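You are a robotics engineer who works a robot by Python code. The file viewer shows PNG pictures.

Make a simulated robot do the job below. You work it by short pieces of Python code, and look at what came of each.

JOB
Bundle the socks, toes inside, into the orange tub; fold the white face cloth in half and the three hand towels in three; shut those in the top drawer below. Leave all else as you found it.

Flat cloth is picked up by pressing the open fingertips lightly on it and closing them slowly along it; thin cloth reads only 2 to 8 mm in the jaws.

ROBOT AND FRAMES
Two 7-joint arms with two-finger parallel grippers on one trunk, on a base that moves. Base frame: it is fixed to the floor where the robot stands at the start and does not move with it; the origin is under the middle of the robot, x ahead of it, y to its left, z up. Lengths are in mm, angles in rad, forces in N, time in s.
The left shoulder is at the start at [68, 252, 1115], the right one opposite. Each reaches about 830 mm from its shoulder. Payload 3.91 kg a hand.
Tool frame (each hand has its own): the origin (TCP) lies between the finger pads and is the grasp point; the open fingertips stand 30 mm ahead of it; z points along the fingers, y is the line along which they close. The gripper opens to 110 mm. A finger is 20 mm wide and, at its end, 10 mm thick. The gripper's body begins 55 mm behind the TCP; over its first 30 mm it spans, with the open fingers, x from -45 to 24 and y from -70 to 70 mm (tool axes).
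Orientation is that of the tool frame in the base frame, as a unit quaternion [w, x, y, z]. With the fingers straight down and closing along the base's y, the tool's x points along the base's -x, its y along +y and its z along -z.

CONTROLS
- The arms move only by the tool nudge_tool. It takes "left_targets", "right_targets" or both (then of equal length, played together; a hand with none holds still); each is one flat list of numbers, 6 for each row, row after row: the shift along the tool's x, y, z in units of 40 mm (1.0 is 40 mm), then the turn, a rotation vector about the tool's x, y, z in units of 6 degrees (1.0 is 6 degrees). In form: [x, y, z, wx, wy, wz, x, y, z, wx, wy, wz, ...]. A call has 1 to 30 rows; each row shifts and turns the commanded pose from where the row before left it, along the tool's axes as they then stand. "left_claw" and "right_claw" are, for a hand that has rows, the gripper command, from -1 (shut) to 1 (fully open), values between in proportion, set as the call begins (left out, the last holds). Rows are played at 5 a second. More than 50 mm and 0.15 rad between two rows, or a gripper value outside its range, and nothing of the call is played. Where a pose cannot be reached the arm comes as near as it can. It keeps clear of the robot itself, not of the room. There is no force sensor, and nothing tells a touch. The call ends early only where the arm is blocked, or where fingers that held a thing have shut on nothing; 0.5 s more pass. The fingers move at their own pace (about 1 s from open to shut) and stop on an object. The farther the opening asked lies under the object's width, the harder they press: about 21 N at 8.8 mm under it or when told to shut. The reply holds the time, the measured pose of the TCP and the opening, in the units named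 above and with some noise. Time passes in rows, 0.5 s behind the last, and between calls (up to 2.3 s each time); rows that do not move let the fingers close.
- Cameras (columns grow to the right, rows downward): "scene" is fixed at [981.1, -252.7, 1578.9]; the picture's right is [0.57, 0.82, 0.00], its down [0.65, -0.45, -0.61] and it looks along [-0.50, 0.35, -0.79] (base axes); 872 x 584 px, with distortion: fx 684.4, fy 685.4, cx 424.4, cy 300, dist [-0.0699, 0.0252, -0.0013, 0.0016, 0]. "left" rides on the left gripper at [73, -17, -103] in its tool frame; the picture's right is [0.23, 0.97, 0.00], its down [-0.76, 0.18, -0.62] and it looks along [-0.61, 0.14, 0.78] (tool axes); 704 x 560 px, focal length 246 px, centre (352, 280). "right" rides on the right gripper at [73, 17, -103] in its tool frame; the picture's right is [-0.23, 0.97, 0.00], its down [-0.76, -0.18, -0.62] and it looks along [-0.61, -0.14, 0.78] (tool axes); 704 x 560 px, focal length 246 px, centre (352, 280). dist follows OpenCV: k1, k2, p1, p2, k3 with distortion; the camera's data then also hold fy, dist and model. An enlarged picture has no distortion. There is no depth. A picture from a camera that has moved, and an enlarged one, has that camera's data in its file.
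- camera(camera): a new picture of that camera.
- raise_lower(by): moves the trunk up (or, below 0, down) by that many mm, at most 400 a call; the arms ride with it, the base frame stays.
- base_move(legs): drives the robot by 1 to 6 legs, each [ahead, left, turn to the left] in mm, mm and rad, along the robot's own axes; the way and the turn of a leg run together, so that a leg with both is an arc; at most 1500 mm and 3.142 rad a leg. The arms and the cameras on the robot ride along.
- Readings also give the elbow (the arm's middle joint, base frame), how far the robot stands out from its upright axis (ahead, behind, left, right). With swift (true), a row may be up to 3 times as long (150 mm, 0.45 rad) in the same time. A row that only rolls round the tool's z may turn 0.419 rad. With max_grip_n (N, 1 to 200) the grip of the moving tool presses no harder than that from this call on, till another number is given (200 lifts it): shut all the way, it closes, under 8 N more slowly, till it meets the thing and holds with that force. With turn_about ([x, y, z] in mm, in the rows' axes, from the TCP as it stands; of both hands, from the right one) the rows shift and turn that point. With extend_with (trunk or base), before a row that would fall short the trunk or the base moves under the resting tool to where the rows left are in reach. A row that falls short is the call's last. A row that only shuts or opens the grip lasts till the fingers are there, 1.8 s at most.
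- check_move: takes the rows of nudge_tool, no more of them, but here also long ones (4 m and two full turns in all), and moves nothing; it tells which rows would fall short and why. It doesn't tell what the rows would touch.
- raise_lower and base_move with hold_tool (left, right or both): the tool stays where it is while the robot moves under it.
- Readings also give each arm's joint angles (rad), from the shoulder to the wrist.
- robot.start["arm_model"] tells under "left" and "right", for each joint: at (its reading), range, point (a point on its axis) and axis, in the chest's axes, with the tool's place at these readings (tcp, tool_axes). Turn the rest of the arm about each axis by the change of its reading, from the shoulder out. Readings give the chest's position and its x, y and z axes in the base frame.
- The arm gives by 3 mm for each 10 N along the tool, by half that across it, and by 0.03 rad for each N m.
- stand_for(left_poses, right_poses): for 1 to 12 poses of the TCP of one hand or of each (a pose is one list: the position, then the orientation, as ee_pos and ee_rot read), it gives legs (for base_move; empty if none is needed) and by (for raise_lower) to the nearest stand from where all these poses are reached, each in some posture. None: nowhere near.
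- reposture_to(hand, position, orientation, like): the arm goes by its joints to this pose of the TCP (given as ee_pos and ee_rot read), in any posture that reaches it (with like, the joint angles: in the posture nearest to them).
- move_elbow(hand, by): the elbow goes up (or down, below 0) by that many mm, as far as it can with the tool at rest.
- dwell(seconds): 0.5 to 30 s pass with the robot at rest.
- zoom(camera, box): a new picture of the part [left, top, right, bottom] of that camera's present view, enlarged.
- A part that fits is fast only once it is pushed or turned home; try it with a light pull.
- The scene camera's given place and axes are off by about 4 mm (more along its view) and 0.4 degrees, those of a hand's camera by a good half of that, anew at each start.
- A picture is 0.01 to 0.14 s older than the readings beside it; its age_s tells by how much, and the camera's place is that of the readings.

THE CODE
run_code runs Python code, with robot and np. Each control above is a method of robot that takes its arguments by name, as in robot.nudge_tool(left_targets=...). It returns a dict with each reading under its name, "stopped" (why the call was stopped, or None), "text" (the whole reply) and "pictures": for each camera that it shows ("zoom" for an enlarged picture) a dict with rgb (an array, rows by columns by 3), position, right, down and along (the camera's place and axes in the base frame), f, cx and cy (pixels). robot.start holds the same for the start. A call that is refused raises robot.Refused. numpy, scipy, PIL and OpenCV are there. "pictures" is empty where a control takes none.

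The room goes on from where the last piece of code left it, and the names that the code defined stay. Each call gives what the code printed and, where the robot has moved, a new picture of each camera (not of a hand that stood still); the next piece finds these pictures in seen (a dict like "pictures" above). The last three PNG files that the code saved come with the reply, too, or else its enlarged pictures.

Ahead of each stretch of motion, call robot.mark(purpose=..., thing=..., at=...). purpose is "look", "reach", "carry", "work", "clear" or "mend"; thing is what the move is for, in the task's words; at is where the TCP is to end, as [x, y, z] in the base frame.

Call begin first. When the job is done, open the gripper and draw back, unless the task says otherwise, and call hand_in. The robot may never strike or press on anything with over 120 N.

Request:
begin()

```text
The code runs in /workdir/runs/start0.
t: 0.0
left_ee_pos: [397.7, 174.4, 1064.9]
left_ee_rot: [0.002, -0.004, 1.0, -0.004]
left_gripper_width: 110.0
left_joint angles: [2.377, 0.785, -1.463, 2.122, 1.929, -1.721, 1.386]
left_elbow: [311.1, 465.9, 1196.1]
right_ee_pos: [410.5, -137.4, 1071.0]
right_ee_rot: [0.003, 0.0, 1.0, 0.001]
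right_gripper_width: 110.0
right_joint angles: [2.389, 0.66, -1.473, 2.035, -1.216, 1.712, -1.728]
right_elbow: [334.0, -432.0, 1207.1]
trunk travel left (down, up): [-380.0, 135.0]
robot x, y, heading: [1.2, 4.3, -0.002]
stands out: [450.0, 300.0, 530.0, 500.0]
chest position: [50.6, -0.0, 1124.9]
chest axes: [[0.878, 0.0, -0.4786], [0.0, 1.0, 0.0], [0.4786, 0.0, 0.878]]
at 0 s; pictures: scene, right, left
```

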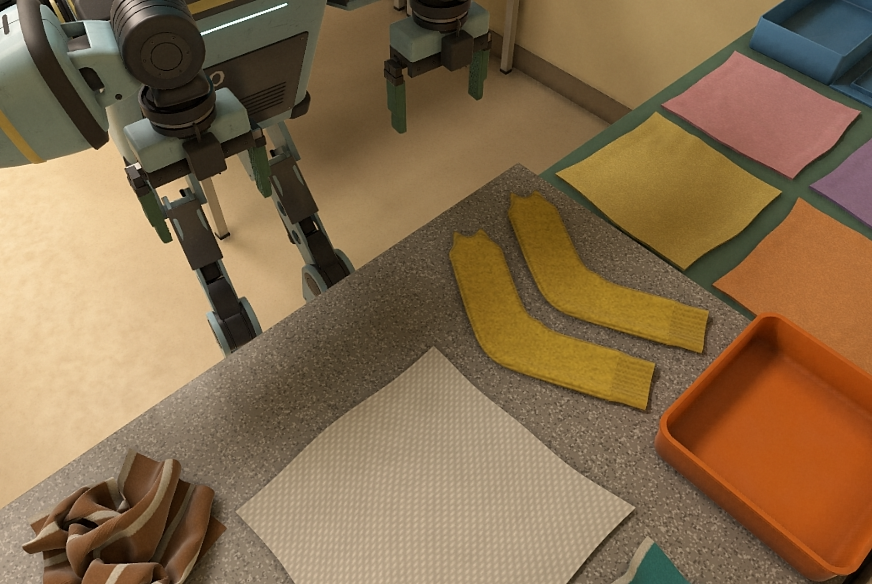

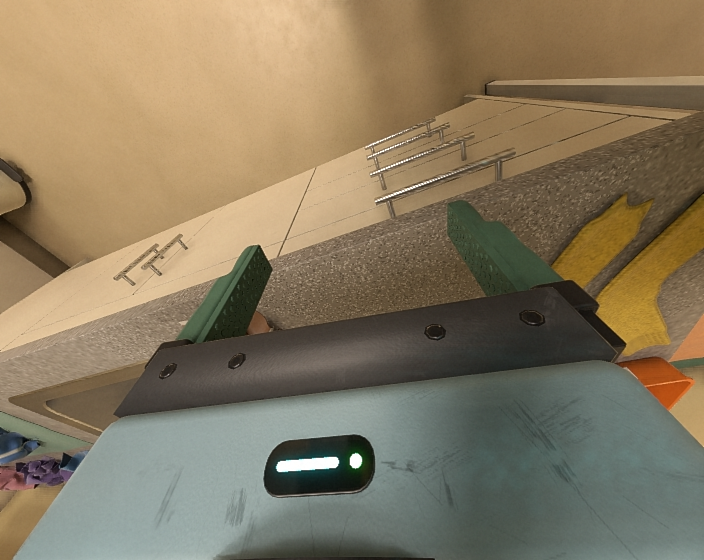

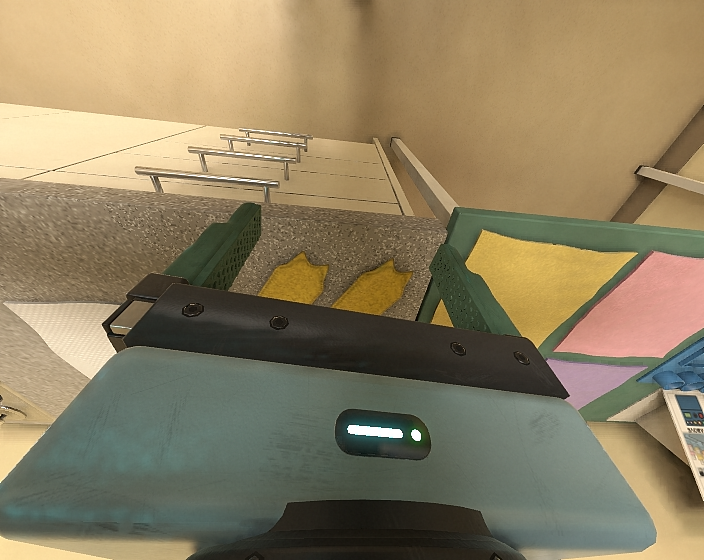

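```python
import json
s=robot.start
for k,v in s.items():
    if k=='pictures':
        for c,p in v.items():
            print(c,{kk:(vv if kk!='rgb' else vv.shape) for kk,vv in p.items()})
    elif k!='text': print(k,v)
print([m for m in dir(robot) if not m.startswith('_')])
import os; print(os.getcwd(), os.listdir('.'))
from PIL import Image
Image.fromarray(s['pictures']['scene']['rgb']).resize((1744,1168),Image.LANCZOS).save('a.png')
```

```text
stopped None
t 0.0
left_ee_pos [397.7, 174.4, 1064.9]
left_ee_rot [0.002, -0.004, 1.0, -0.004]
left_gripper_width 110.0
left_joint angles [2.377, 0.785, -1.463, 2.122, 1.929, -1.721, 1.386]
left_elbow [311.1, 465.9, 1196.1]
right_ee_pos [410.5, -137.4, 1071.0]
right_ee_rot [0.003, 0.0, 1.0, 0.001]
right_gripper_width 110.0
right_joint angles [2.389, 0.66, -1.473, 2.035, -1.216, 1.712, -1.728]
right_elbow [334.0, -432.0, 1207.1]
trunk travel left (down, up) [-380.0, 135.0]
robot x, y, heading [1.2, 4.3, -0.002]
stands out [450.0, 300.0, 530.0, 500.0]
chest position [50.6, -0.0, 1124.9]
chest axes [[0.878, 0.0, -0.4786], [0.0, 1.0, 0.0], [0.4786, 0.0, 0.878]]
scene {'position': array([ 981.1, -252.7, 1578.9]), 'right': array([0.5668, 0.8239, 0.    ]), 'down': array([ 0.6534, -0.4496, -0.609 ]), 'along': array([-0.5017,  0.3452, -0.7932]), 'f': 684.4, 'cx': 424.4, 'cy': 300.0, 'fy': 685.4, 'dist': array([-0.0699,  0.0252, -0.0013,  0.0016,  0.    ]), 'model': 'radial', 'age_s': 0.115, 'rgb': (584, 872, 3)}
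right {'position': array([ 336.5, -119.8, 1173.7]), 'right': array([0.2271, 0.9739, 0.0023]), 'down': array([ 0.7576, -0.1781,  0.6278]), 'along': array([ 0.6119, -0.1409, -0.7784]), 'f': 245.6, 'cx': 352.0, 'cy': 280.0, 'age_s': 0.129, 'rgb': (560, 704, 3)}
left {'position': array([ 323.9,  157.3, 1167.2]), 'right': array([-0.2358,  0.9718, -0.0074]), 'down': array([0.7583, 0.1887, 0.6241]), 'along': array([ 0.6079,  0.1415, -0.7813]), 'f': 245.6, 'cx': 352.0, 'cy': 280.0, 'age_s': 0.098, 'rgb': (560, 704, 3)}
arm_model {'left': {'at': [2.37749, 0.78592, -1.46276, 2.12232, 1.92911, -1.72142, 1.38562], 'range': [[-1.15192, 2.96706], [-0.40143, 2.56563], [-2.56563, 2.56563], [0.03491, 2.51327], [-2.86234, 2.86234], [-2.00713, 2.00713], [-3.00197, 3.00197]], 'point': [[20.0, 182.0, 0.0], [20.0, 252.0, 0.0], [68.8, 322.6, 50.9], [195.0, 466.4, 187.3], [222.9, 378.1, 232.0], [242.2, 175.7, 279.8], [268.6, 175.3, 231.6]], 'axis': [[0.0, -1.0, 0.0], [-0.7221, 0.0, 0.6918], [-0.4889, -0.7075, -0.5103], [0.7706, -0.0762, -0.6327], [-0.092, 0.9691, -0.2288], [-0.8608, -0.1929, -0.4709], [-0.481, 0.0064, 0.8767]], 'slides': [False, False, False, False, False, False, False], 'tcp': [333.5, 174.5, 113.2], 'tool_axes': [[-0.8767, -0.0089, -0.481], [-0.0047, 0.9999, -0.0099], [0.481, -0.0064, -0.8767]]}, 'right': {'at': [2.38988, 0.65904, -1.47288, 2.03453, -1.2158, 1.71199, -1.7284], 'range': [[-1.15192, 2.96706], [-0.40143, 2.56563], [-2.56563, 2.56563], [0.03491, 2.51327], [-2.86234, 2.86234], [-2.00713, 2.00713], [-3.00197, 3.00197]], 'point': [[20.0, -182.0, 0.0], [20.0, -252.0, 0.0], [73.9, -313.1, 57.7], [210.0, -432.2, 207.6], [235.7, -342.0, 249.5], [249.7, -137.7, 291.2], [276.3, -137.6, 243.1]], 'axis': [[0.0, -1.0, 0.0], [0.7305, 0.0, -0.6829], [0.5399, -0.6123, 0.5775], [-0.7679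, -0.0773, 0.6359], [0.0668, 0.9776, 0.1995], [-0.8643, 0.1566, -0.478], [0.4842, 0.0015, -0.8749]], 'slides': [False, False, False, False, False, False, False], 'tcp': [341.7, -137.4, 125.0], 'tool_axes': [[-0.8749, -0.0003, -0.4842], [-0.001, 1.0, 0.0012], [0.4842, 0.0015, -0.8749]]}}
['Refused', 'start']
/workdir/runs/start0 ['now.json', '.link', '.new', '.mark', '.shown', 'printed.txt', 'pics']
at 0 s; pictures: a.png
```

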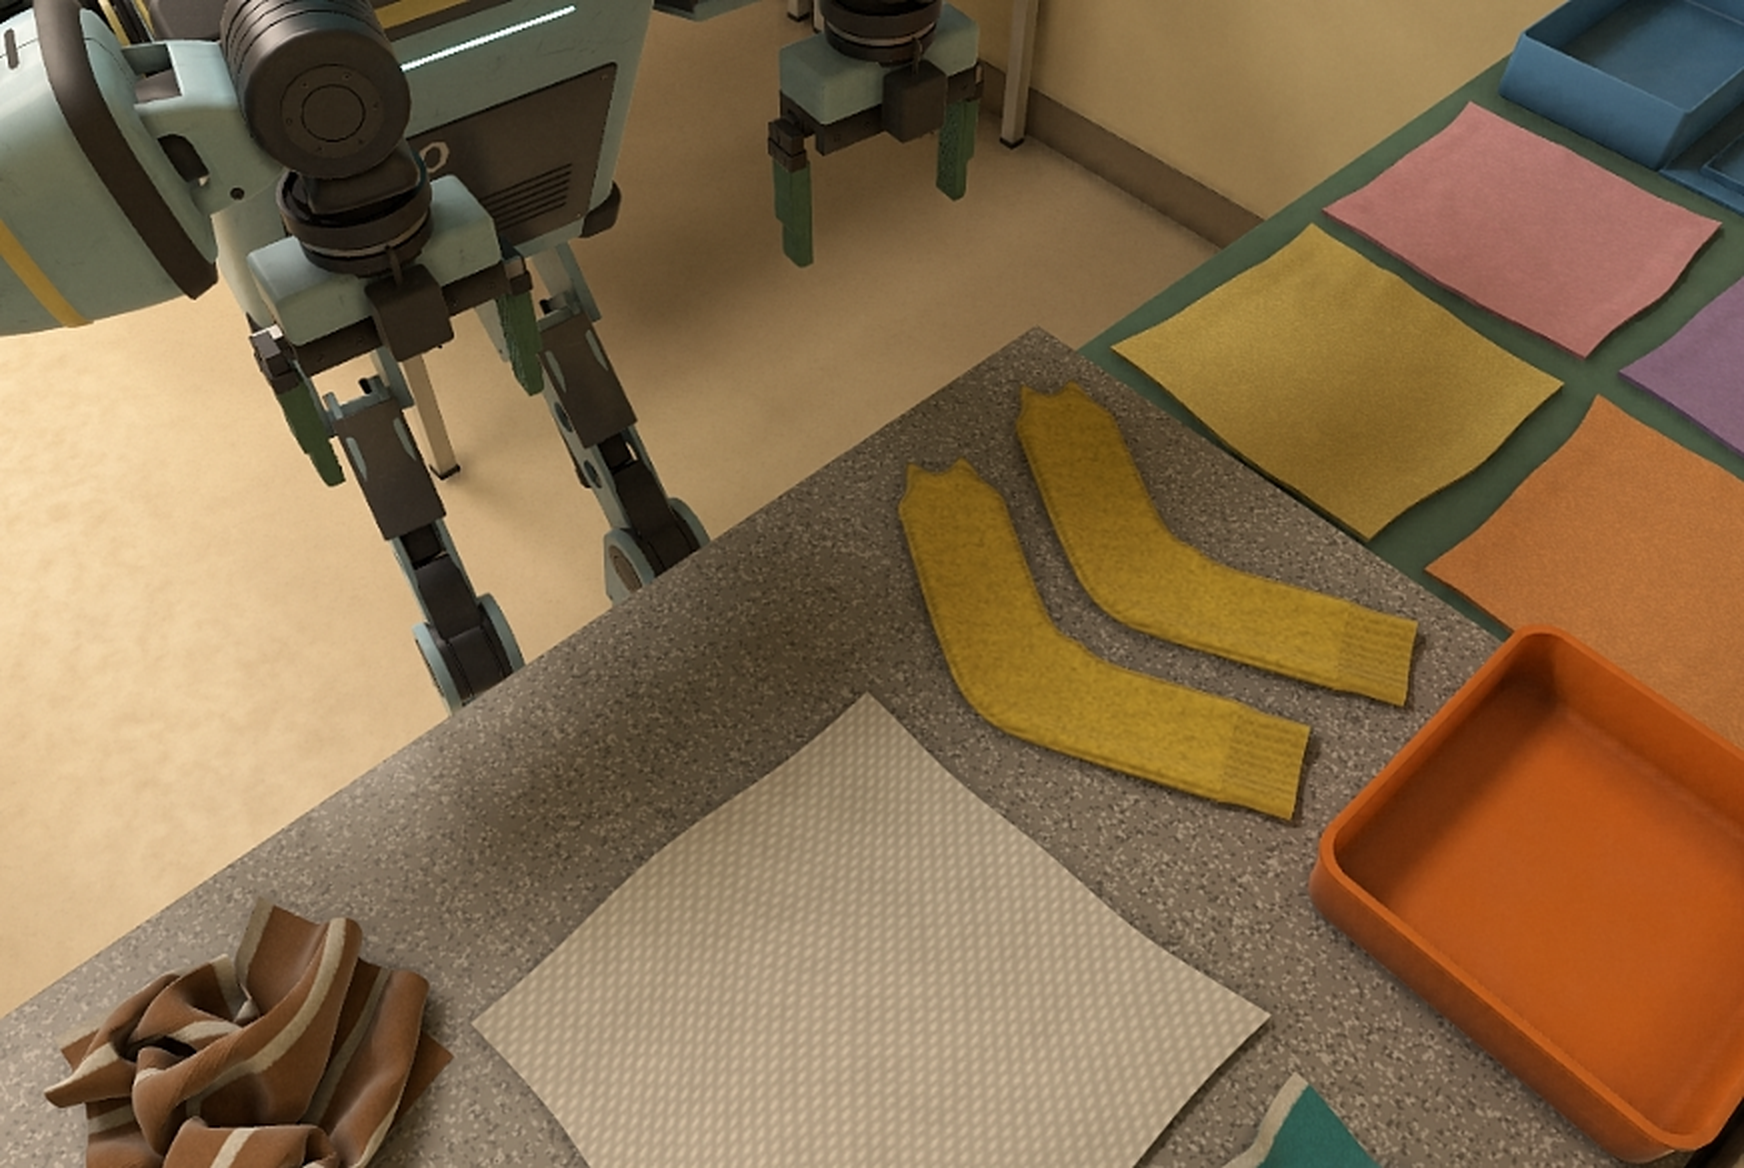

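```python
import cv2
lib = r'''
import numpy as np, cv2
from PIL import Image, ImageDraw
from scipy.spatial.transform import Rotation as Rot, Slerp
def camR(p): return np.array([p['right'],p['down'],p['along']],float)
def ray(p,u,v):
    f=p['f']; fy=p.get('fy',f)
    if p.get('dist') is not None:
        K=np.array([[f,0,p['cx']],[0,fy,p['cy']],[0,0,1.]])
        x,y=cv2.undistortPoints(np.array([[[u,v]]],float),K,np.array(p['dist'],float))[0,0]
    else: x,y=(u-p['cx'])/f,(v-p['cy'])/fy
    d=camR(p).T@np.array([x,y,1.]); return np.array(p['position'],float), d/np.linalg.norm(d)
def onz(p,u,v,z):
    o,d=ray(p,u,v); return o+d*(z-o[2])/d[2]
def onx(p,u,v,x):
    o,d=ray(p,u,v); return o+d*(x-o[0])/d[0]
def proj(p,P):
    P=np.atleast_2d(np.array(P,float)); c=(P-np.array(p['position']))@camR(p).T
    f=p['f']; fy=p.get('fy',f)
    x=c[:,0]/c[:,2]; y=c[:,1]/c[:,2]
    if p.get('dist') is not None:
        k1,k2,p1,p2,k3=p['dist']; r2=x*x+y*y; s=1+k1*r2+k2*r2*r2+k3*r2**3
        x,y=x*s+2*p1*x*y+p2*(r2+2*x*x), y*s+p1*(r2+2*y*y)+2*p2*x*y
    return np.stack([f*x+p['cx'],fy*y+p['cy']],1)
def tri(*obs):
    A=np.zeros((3,3)); b=np.zeros(3); rs=[]
    for p,u,v in obs:
        o,d=ray(p,u,v); M=np.eye(3)-np.outer(d,d); A+=M; b+=M@o; rs.append((o,M))
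    X=np.linalg.solve(A,b); return X.round(1),[round(float(np.linalg.norm(M@(X-o))),1) for o,M in rs]
def ortho(p,z,x0,x1,y0,y1,s=2.0,grid=50,name=None):
    # top view: up = +x, left = +y
    W=int((y1-y0)*s); H=int((x1-x0)*s)
    yy,xx=np.meshgrid(y1-(np.arange(W)+.5)/s, x1-(np.arange(H)+.5)/s)
    P=np.stack([xx.ravel(),yy.ravel(),np.full(xx.size,z)],1)
    uv=proj(p,P); c=(P-np.array(p['position']))@camR(p).T
    bad=(c[:,2]<=0)|((c[:,0]**2+c[:,1]**2)>c[:,2]**2*(1.2 if p.get('dist') is not None else 99))
    uv[bad]=-10
    im=cv2.remap(p['rgb'],uv[:,0].reshape(H,W).astype('f4'),uv[:,1].reshape(H,W).astype('f4'),cv2.INTER_CUBIC)
    im=Image.fromarray(im); d=ImageDraw.Draw(im,'RGBA')
    if grid:
        for x in range(int(np.ceil(x0/grid)*grid),int(x1)+1,grid):
            d.line([(0,(x1-x)*s),(W,(x1-x)*s)],fill=(255,255,255,70)); d.text((2,(x1-x)*s-11),str(x),fill=(0,255,255,255))
        for y in range(int(np.ceil(y0/grid)*grid),int(y1)+1,grid):
            d.line([((y1-y)*s,0),((y1-y)*s,H)],fill=(255,255,255,70)); d.text(((y1-y)*s+2,2),str(y),fill=(0,255,255,255))
    if name: im.save(name)
    return im
def save(p,name,k=1):
    im=Image.fromarray(p['rgb'])
    if k!=1: im=im.resize((int(im.width*k),int(im.height*k)),Image.LANCZOS)
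    im.save(name)
'''
open('lib.py','w').write(lib); exec(lib)
S0=robot.start['pictures']
zl=robot.zoom(camera='left',box=[100,100,500,350])['pictures']['zoom']
zr=robot.zoom(camera='right',box=[330,80,704,380])['pictures']['zoom']
zr2=robot.zoom(camera='right',box=[0,200,330,520])['pictures']['zoom']
for z in (zl,zr,zr2): print({k:(v if k!='rgb' else v.shape) for k,v in z.items()})
```

```text
{'position': array([ 323.9,  157.3, 1167.2]), 'right': array([-0.2358,  0.9718, -0.0074]), 'down': array([0.7583, 0.1887, 0.6241]), 'along': array([ 0.6079,  0.1415, -0.7813]), 'f': 432.2, 'cx': 443.5, 'cy': 376.8, 'age_s': 0.098, 'rgb': (560, 704, 3)}
{'position': array([ 336.5, -119.8, 1173.7]), 'right': array([0.2271, 0.9739, 0.0023]), 'down': array([ 0.7576, -0.1781,  0.6278]), 'along': array([ 0.6119, -0.1409, -0.7784]), 'f': 458.4, 'cx': 46.9, 'cy': 373.3, 'age_s': 0.129, 'rgb': (560, 704, 3)}
{'position': array([ 336.5, -119.8, 1173.7]), 'right': array([0.2271, 0.9739, 0.0023]), 'down': array([ 0.7576, -0.1781,  0.6278]), 'along': array([ 0.6119, -0.1409, -0.7784]), 'f': 429.7, 'cx': 616.0, 'cy': 140.0, 'age_s': 0.129, 'rgb': (560, 704, 3)}
at 0 s; pictures: 002_zoom.png, 003_zoom.png, 004_zoom.png
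```

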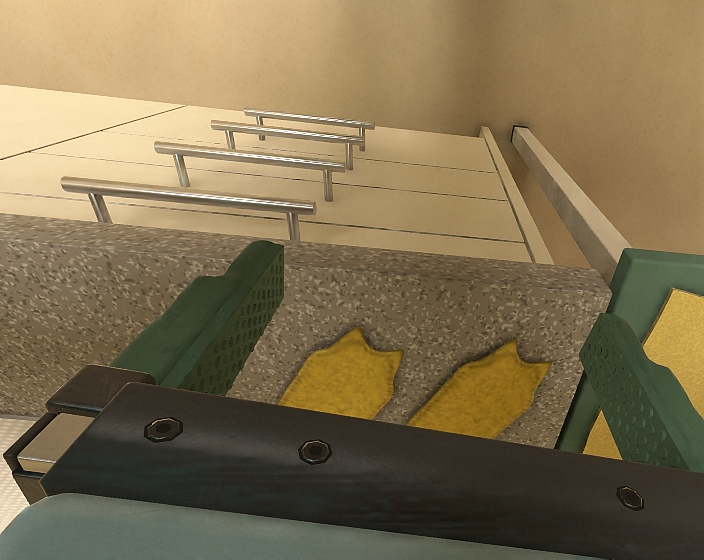

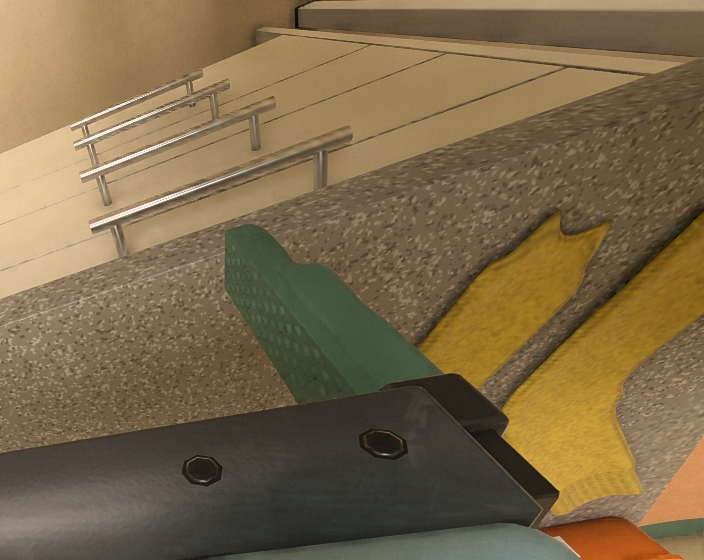

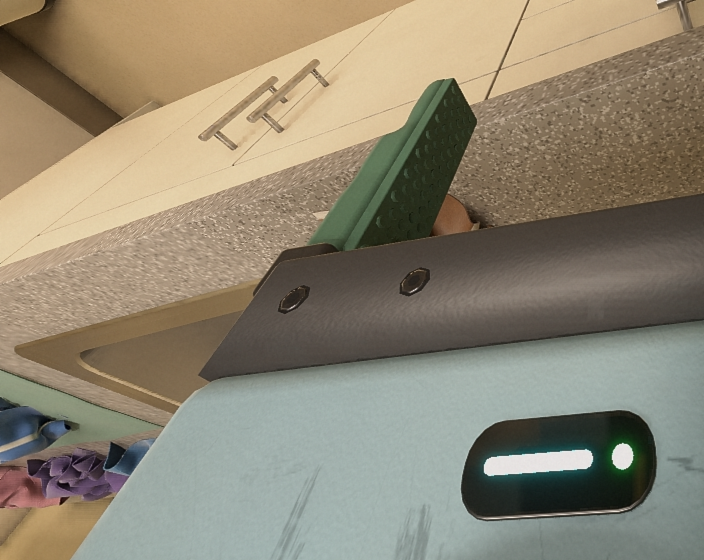

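```python
sc=S0['scene']
print('toeA1',tri((sc,454,232),(zl,358,327),(zr,560,209)))
print('toeA2',tri((sc,481,229),(zl,403,350),(zr,612,221)))
print('toeB1',tri((sc,511,192),(zl,517,339)))
print('toeB2',tri((sc,537,191),(zl,550,363)))
print('corner',tri((sc,518,163),(zl,611,290)))
print('white corner',tri((sc,433,347),(S0['left'],4,302)))
print('handle R',tri((zl,63,184),(zr,91,227)))
print('handle L',tri((zl,315,208),(zr,351,135)))
print('h2 R',tri((zl,155,147),(zr,81,177)))
print('h2 L',tri((zl,345,167),(zr,274,103)))
print('h3 R',tri((zl,211,125),(zr,75,146)))
print('h3 L',tri((zl,363,141),(zr,229,84)))
print('yellow corner',tri((sc,556,174),(S0['left'],483,230)))
print('yellow corner2',tri((sc,657,112),(S0['left'],638,252)))
print('pink corner',tri((sc,662,105),(S0['left'],652,252)))
```

```text
toeA1 (array([489.3, 135.7, 917.1]), [3.7, 1.0, 3.3])
toeA2 (array([503.7, 169.2, 915.1]), [3.3, 0.4, 3.3])
toeB1 (array([474. , 243.5, 915.8]), [0.9, 0.9])
toeB2 (array([490.6, 276.3, 912.5]), [0.1, 0.1])
corner (array([427.4, 294. , 909.2]), [0.4, 0.4])
white corner (array([608. , -71.5, 994.5]), [73.5, 73.5])
handle R (array([ 485.6, -116.1,  806. ]), [1.7, 1.7])
handle L (array([459. ,  79.2, 806.2]), [0.3, 0.3])
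h2 R (array([ 485.1, -115.9,  668.5]), [1.7, 1.7])
h2 L (array([459.6,  77.9, 666. ]), [0.2, 0.2])
h3 R (array([ 485.1, -115.5,  533.4]), [1.5, 1.5])
h3 L (array([459.1,  76.4, 531.1]), [0.0, 0.0])
yellow corner (array([436.2, 370.5, 855.2]), [0.6, 0.6])
yellow corner2 (array([414.5, 619.9, 851.8]), [2.4, 2.4])
pink corner (array([408.8, 636.8, 854.8]), [3.1, 3.1])
at 0 s; pictures: none, as the robot has not moved
```

```python
ortho(sc,910,350,1250,-650,700,s=1.1,name='a.png')
ortho(S0['right'],910,300,2300,-2200,700,s=0.5,grid=100,name='b.png')
ortho(S0['left'],855,200,1700,-300,1700,s=0.7,grid=100,name='c.png')
```

```text
at 0 s; pictures: a.png, b.png, c.png
```

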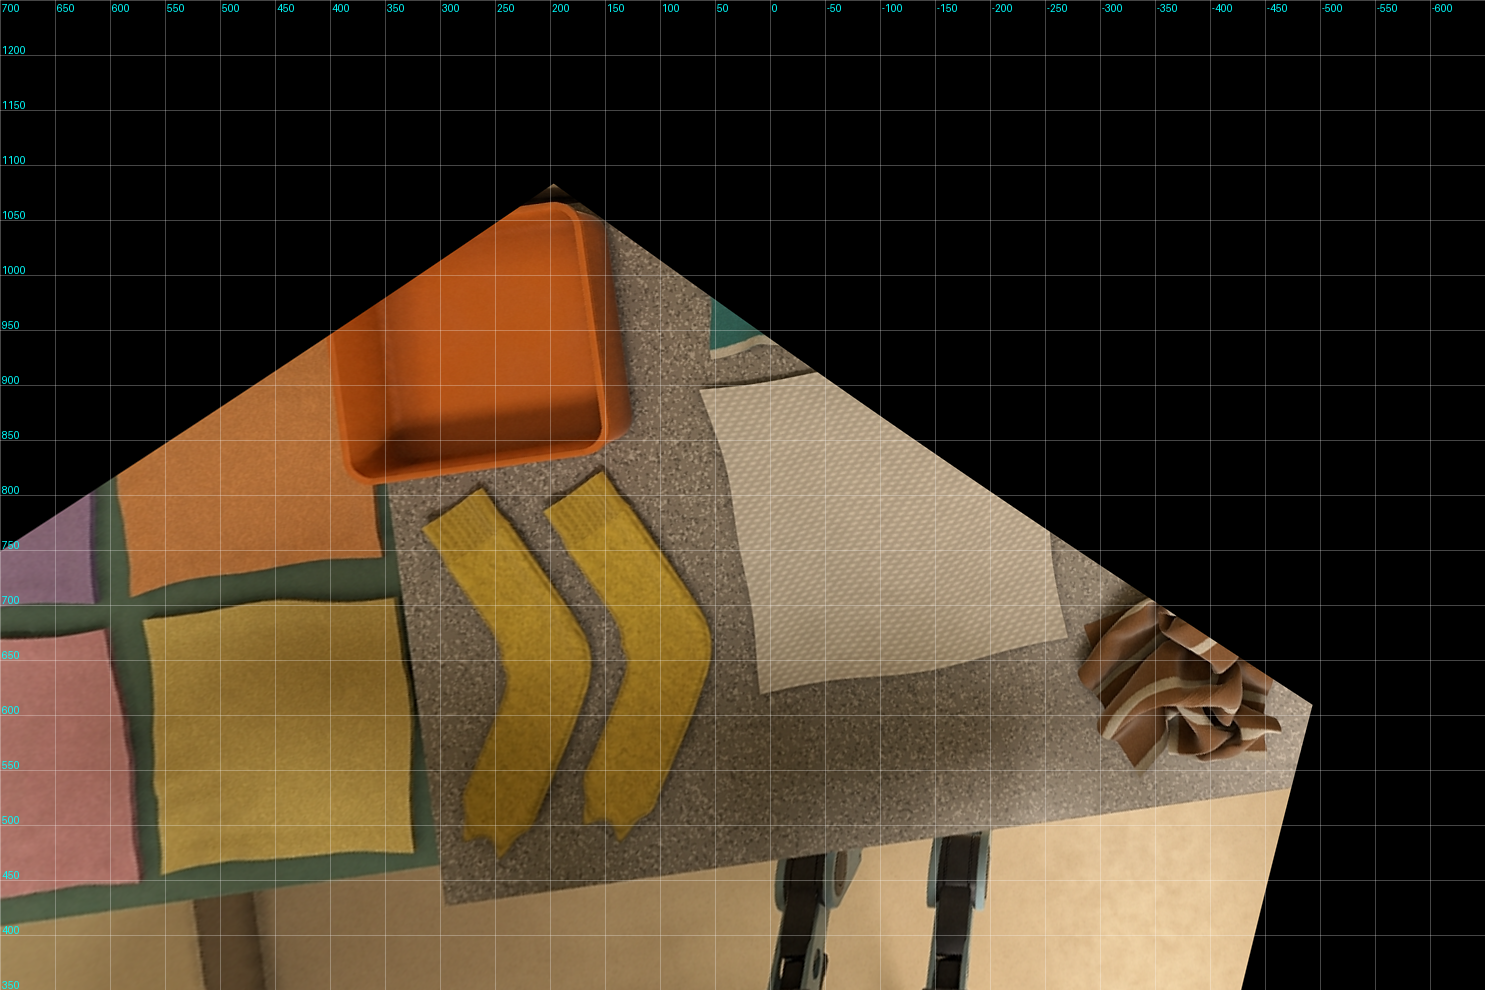

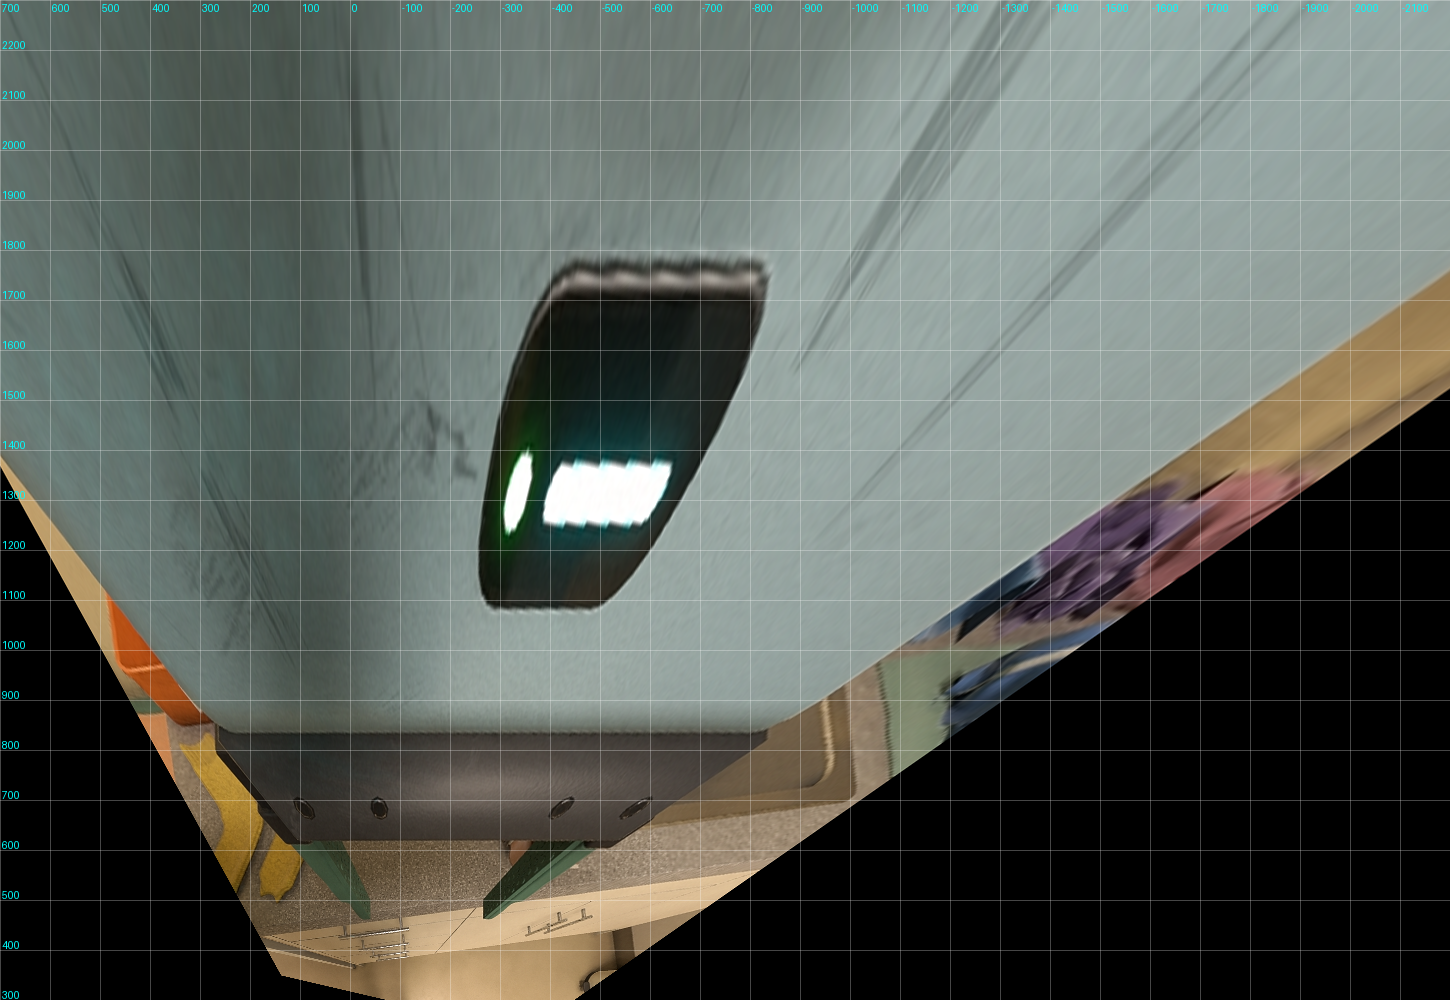

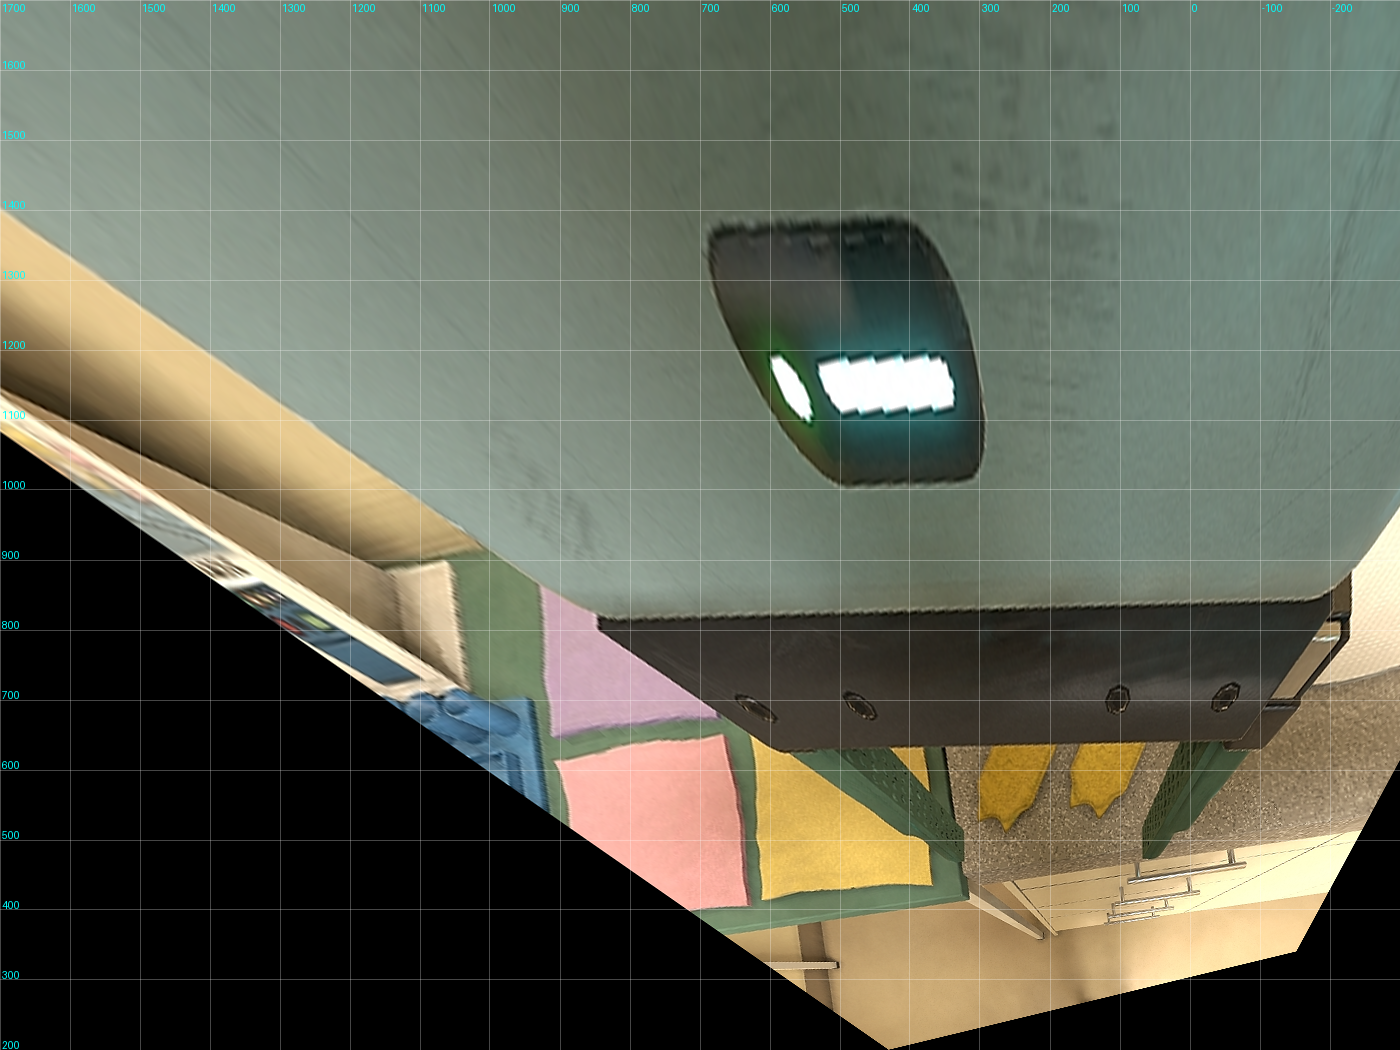

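```python
z1=robot.zoom(camera='scene',box=[420,170,740,420])['pictures']['zoom']
z2=robot.zoom(camera='scene',box=[0,420,260,584])['pictures']['zoom']
z3=robot.zoom(camera='right',box=[0,380,140,520])['pictures']['zoom']
```

```text
at 0 s; pictures: 005_zoom.png, 006_zoom.png, 007_zoom.png
```

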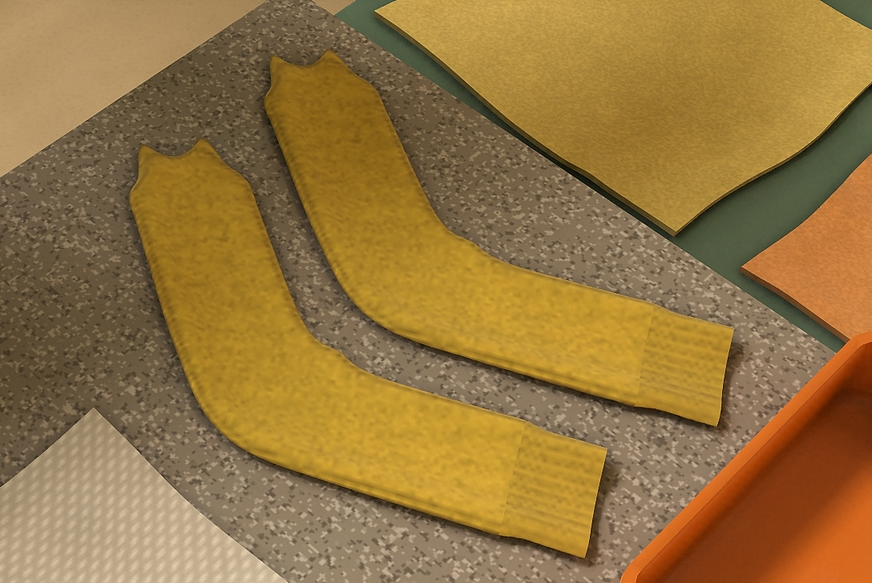

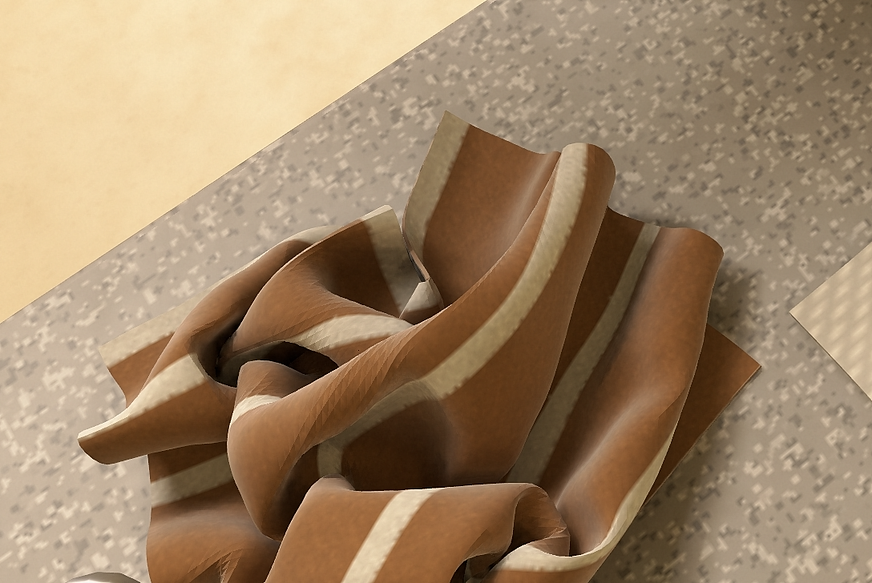

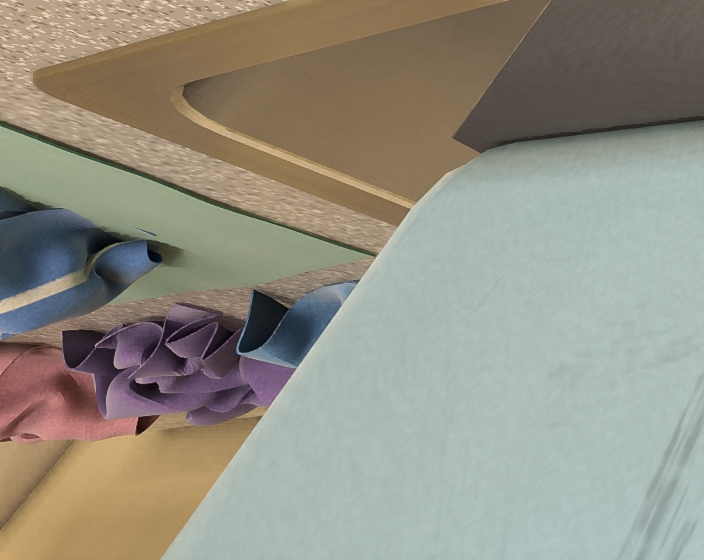

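```python
lib2 = r'''
ST={}
def q2R(q): return Rot.from_quat([q[1],q[2],q[3],q[0]])
def R2q(R): x,y,z,w=R.as_quat(); return [float(w),float(x),float(y),float(z)]
RD=Rot.from_matrix(np.array([[-1,0,0],[0,1,0],[0,0,-1.]]))
def ori(yaw=0,pitch=0,roll=0):
    # degrees; yaw about base z; pitch>0: fingers point forward; roll>0: fingers point to the left
    return Rot.from_euler('z',yaw,degrees=True)*Rot.from_euler('y',-pitch,degrees=True)*Rot.from_euler('x',roll,degrees=True)*RD
LAST={}
def upd(r):
    for k,v in r.items():
        if k not in('pictures','text'): LAST[k]=v
    return r
def pose(h): return np.array(LAST[h+'_ee_pos'],float), q2R(LAST[h+'_ee_rot'])
def show(r=None):
    L=LAST
    for h in('left','right'):
        p,R=pose(h); M=R.as_matrix()
        print(h,p.round(1),'z',M[:,2].round(2),'y',M[:,1].round(2),'w',L[h+'_gripper_width'],'q',L[h+'_joint angles'],'elb',L[h+'_elbow'])
    print('t',L['t'],'stopped',L.get('stopped'),'base',L['robot x, y, heading'],'chest',L['chest position'],'trunk',L['trunk travel left (down, up)'])
def dense(start,wps,blend=0):
    P=[start[0]]+[np.array(w[0],float) for w in wps]; Rs=[start[1]]
    for w in wps: Rs.append(w[1] if len(w)>1 and w[1] is not None else Rs[-1])
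    return P,Rs
def sample(start,wps,s,blend=0.0):
    # s: parameter values in [0,len(wps)]; corners rounded by quadratic blends over 'blend' of a leg
    P,Rs=dense(start,wps); n=len(wps)
    def lin(t):
        i=min(int(t),n-1); a=t-i
        return P[i]*(1-a)+P[i+1]*a, Rs[i]*Rot.from_rotvec((Rs[i].inv()*Rs[i+1]).as_rotvec()*a)
    out=[]
    for t in s:
        p,R=lin(t); k=int(round(t))
        if blend>0 and 0<k<n and abs(t-k)<blend:
            a=(t-k+blend)/(2*blend); p0,R0=lin(k-blend); p2,R2=lin(k+blend)
            p=(1-a)**2*p0+2*a*(1-a)*P[k]+a*a*p2
        out.append((p,R))
    return out
def plan(tracks,step=40.,rstep=0.13,blend=0.3,ease=True,nmin=1):
    # tracks: {hand:(start,wps)} with equal numbers of waypoints
    n=len(next(iter(tracks.values()))[1]); s=np.linspace(0,n,60*n+1); cost=np.zeros(len(s)-1)
    for h,(st,wps) in tracks.items():
        D=sample(st,wps,s,blend)
        c=np.array([max(np.linalg.norm(D[i+1][0]-D[i][0])/step,(D[i][1].inv()*D[i+1][1]).magnitude()/rstep) for i in range(len(s)-1)])
        cost=np.maximum(cost,c)
    cum=np.r_[0,np.cumsum(cost+1e-9)]; T=cum[-1]
    N=max(nmin,int(np.ceil(T+(1.0 if ease and T>1.5 else 0))))
    w=np.ones(N)
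    if ease and T>1.5 and N>2: w[0]=w[-1]=0.5
    ss=np.interp(np.cumsum(w)/w.sum()*T,cum,s); ss[-1]=n
    return {h:sample(st,wps,ss,blend) for h,(st,wps) in tracks.items()}
def torows(start,seq):
    p,R=start; rows=[]
    for p2,R2 in seq:
        rows.append(list(R.inv().apply(p2-p)/40.)+list(np.degrees((R.inv()*R2).as_rotvec())/6.)); p,R=p2,R2
    return rows
CMD={}
def cur(h):
    return CMD[h] if h in CMD else pose(h)
def flat(rows): return [round(float(x),5) for r in rows for x in r]
def play(seqs,lc=None,rc=None,quiet=False,**kw):
    N=len(next(iter(seqs.values()))); rows={h:torows(cur(h),q) for h,q in seqs.items()}
    parts=int(np.ceil(N/30)); ed=np.linspace(0,N,parts+1).round().astype(int)
    for a,b in zip(ed[:-1],ed[1:]):
        args={h+'_targets':flat(rows[h][a:b]) for h in rows}
        if lc is not None: args['left_claw']=lc
        if rc is not None: args['right_claw']=rc
        r=upd(robot.nudge_tool(**args,**kw))
        bad=False
        for h in seqs:
            p,R=pose(h); e=np.linalg.norm(p-seqs[h][b-1][0]); er=(R.inv()*seqs[h][b-1][1]).magnitude()
            CMD[h]=seqs[h][b-1]
            if e>6 or er>0.06: print('OFF',h,(p-seqs[h][b-1][0]).round(1),round(er,3)); bad=True; CMD.pop(h)
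        if r['stopped'] or bad:
            print('STOPPED',r['stopped']); print(r['text'][:900]); 
            for h in seqs: CMD.pop(h,None)
            r['bad']=True; break
    if not quiet: show()
    return r
def mk(L=None,R=None,**k):
    tr={}
    if L is not None: tr['left']=(cur('left'),L)
    if R is not None: tr['right']=(cur('right'),R)
    return plan(tr,**k)
def go(L=None,R=None,lc=None,rc=None,step=40.,rstep=0.13,blend=0.3,ease=True,nmin=1,quiet=False,**kw):
    return play(mk(L,R,step=step,rstep=rstep,blend=blend,ease=ease,nmin=nmin),lc,rc,quiet,**kw)
def chk(L=None,R=None):
    args={}
    for h,w in(('left',L),('right',R)):
        if w is not None:
            P,Rs=dense(cur(h),w); args[h+'_targets']=flat(torows(cur(h),list(zip(P[1:],Rs[1:]))))
    r=robot.check_move(**args); print(r['text'][:1200]); return r
def claw(w): return float(np.clip(w/55.-1,-1,1))
def cam(c): return robot.camera(camera=c)['pictures'][c]
def zoom(c,box): return robot.zoom(camera=c,box=[int(b) for b in box])['pictures']['zoom']
def mark(purpose,thing,at): robot.mark(purpose=purpose,thing=thing,at=[round(float(a),1) for a in at])
'''
open('lib2.py','w').write(lib2); exec(lib2)
upd(robot.start); show()
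chk(R=[((520,-260,1300),ori(-10,28))])
e=[onz(sc,*uv,909) for uv in [(518,163),(356,270),(228,355),(0,508)]]
print(np.array(e).round(1), np.degrees(np.arctan2(e[-1][0]-e[0][0],e[0][1]-e[-1][1])))
```

```text
left [ 397.7  174.4 1064.9] z [ 0.   -0.01 -1.  ] y [-0.01  1.   -0.01] w 110.0 q [2.377, 0.785, -1.463, 2.122, 1.929, -1.721, 1.386] elb [311.1, 465.9, 1196.1]
right [ 410.5 -137.4 1071. ] z [ 0.01  0.   -1.  ] y [-0.  1.  0.] w 110.0 q [2.389, 0.66, -1.473, 2.035, -1.216, 1.712, -1.728] elb [334.0, -432.0, 1207.1]
t 0.0 stopped None base [1.2, 4.3, -0.002] chest [50.6, -0.0, 1124.9] trunk [-380.0, 135.0]
every row is in reach
[[ 427.2  294.5  909. ]
 [ 468.1   -5.9  909. ]
 [ 493.9 -196.6  909. ]
 [ 532.  -473.5  909. ]] 7.774600407859497
at 0 s; pictures: scene
```

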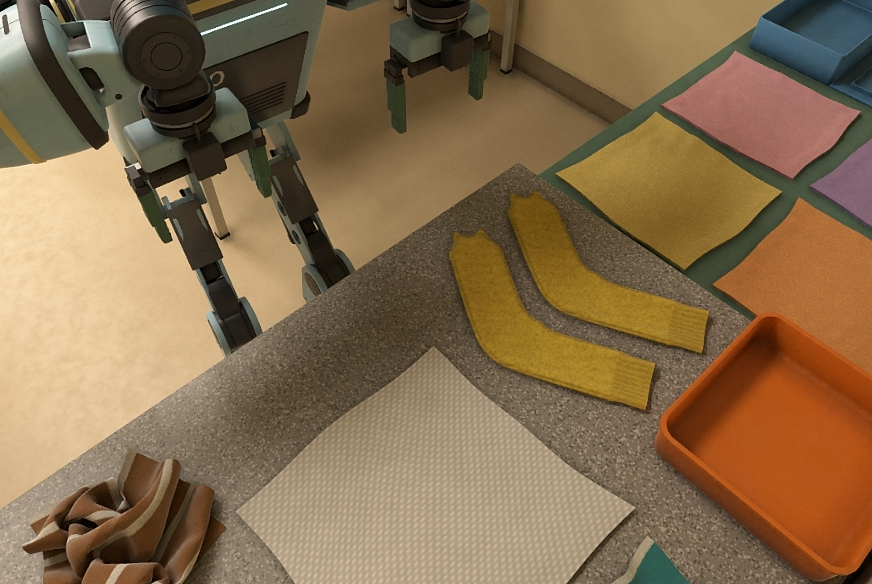

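```python
mark('look','the three hand towels',(520,-260,1280))
r=go(R=[((520,-260,1280),ori(-10,30))])
V1=cam('right'); ortho(V1,910,350,1350,-1500,500,s=0.85,grid=100,name='a.png'); save(V1,'b.png',2)
```

```text
left [ 397.7  174.4 1064.8] z [ 0.   -0.01 -1.  ] y [-0.01  1.   -0.01] w 110.0 q [2.377, 0.785, -1.463, 2.122, 1.929, -1.721, 1.386] elb [311.1, 465.9, 1196.1]
right [ 519.8 -260.7 1280.6] z [ 0.49 -0.09 -0.87] y [0.17 0.98 0.  ] w 110.0 q [2.681, 0.744, -1.381, 1.613, -1.546, 1.888, -2.119] elb [281.9, -454.8, 1271.9]
t 2.1 stopped None base [1.2, 4.3, -0.002] chest [50.5, 0.1, 1125.1] trunk [-380.0, 135.0]
at 2 s; pictures: scene, right, a.png, b.png
```

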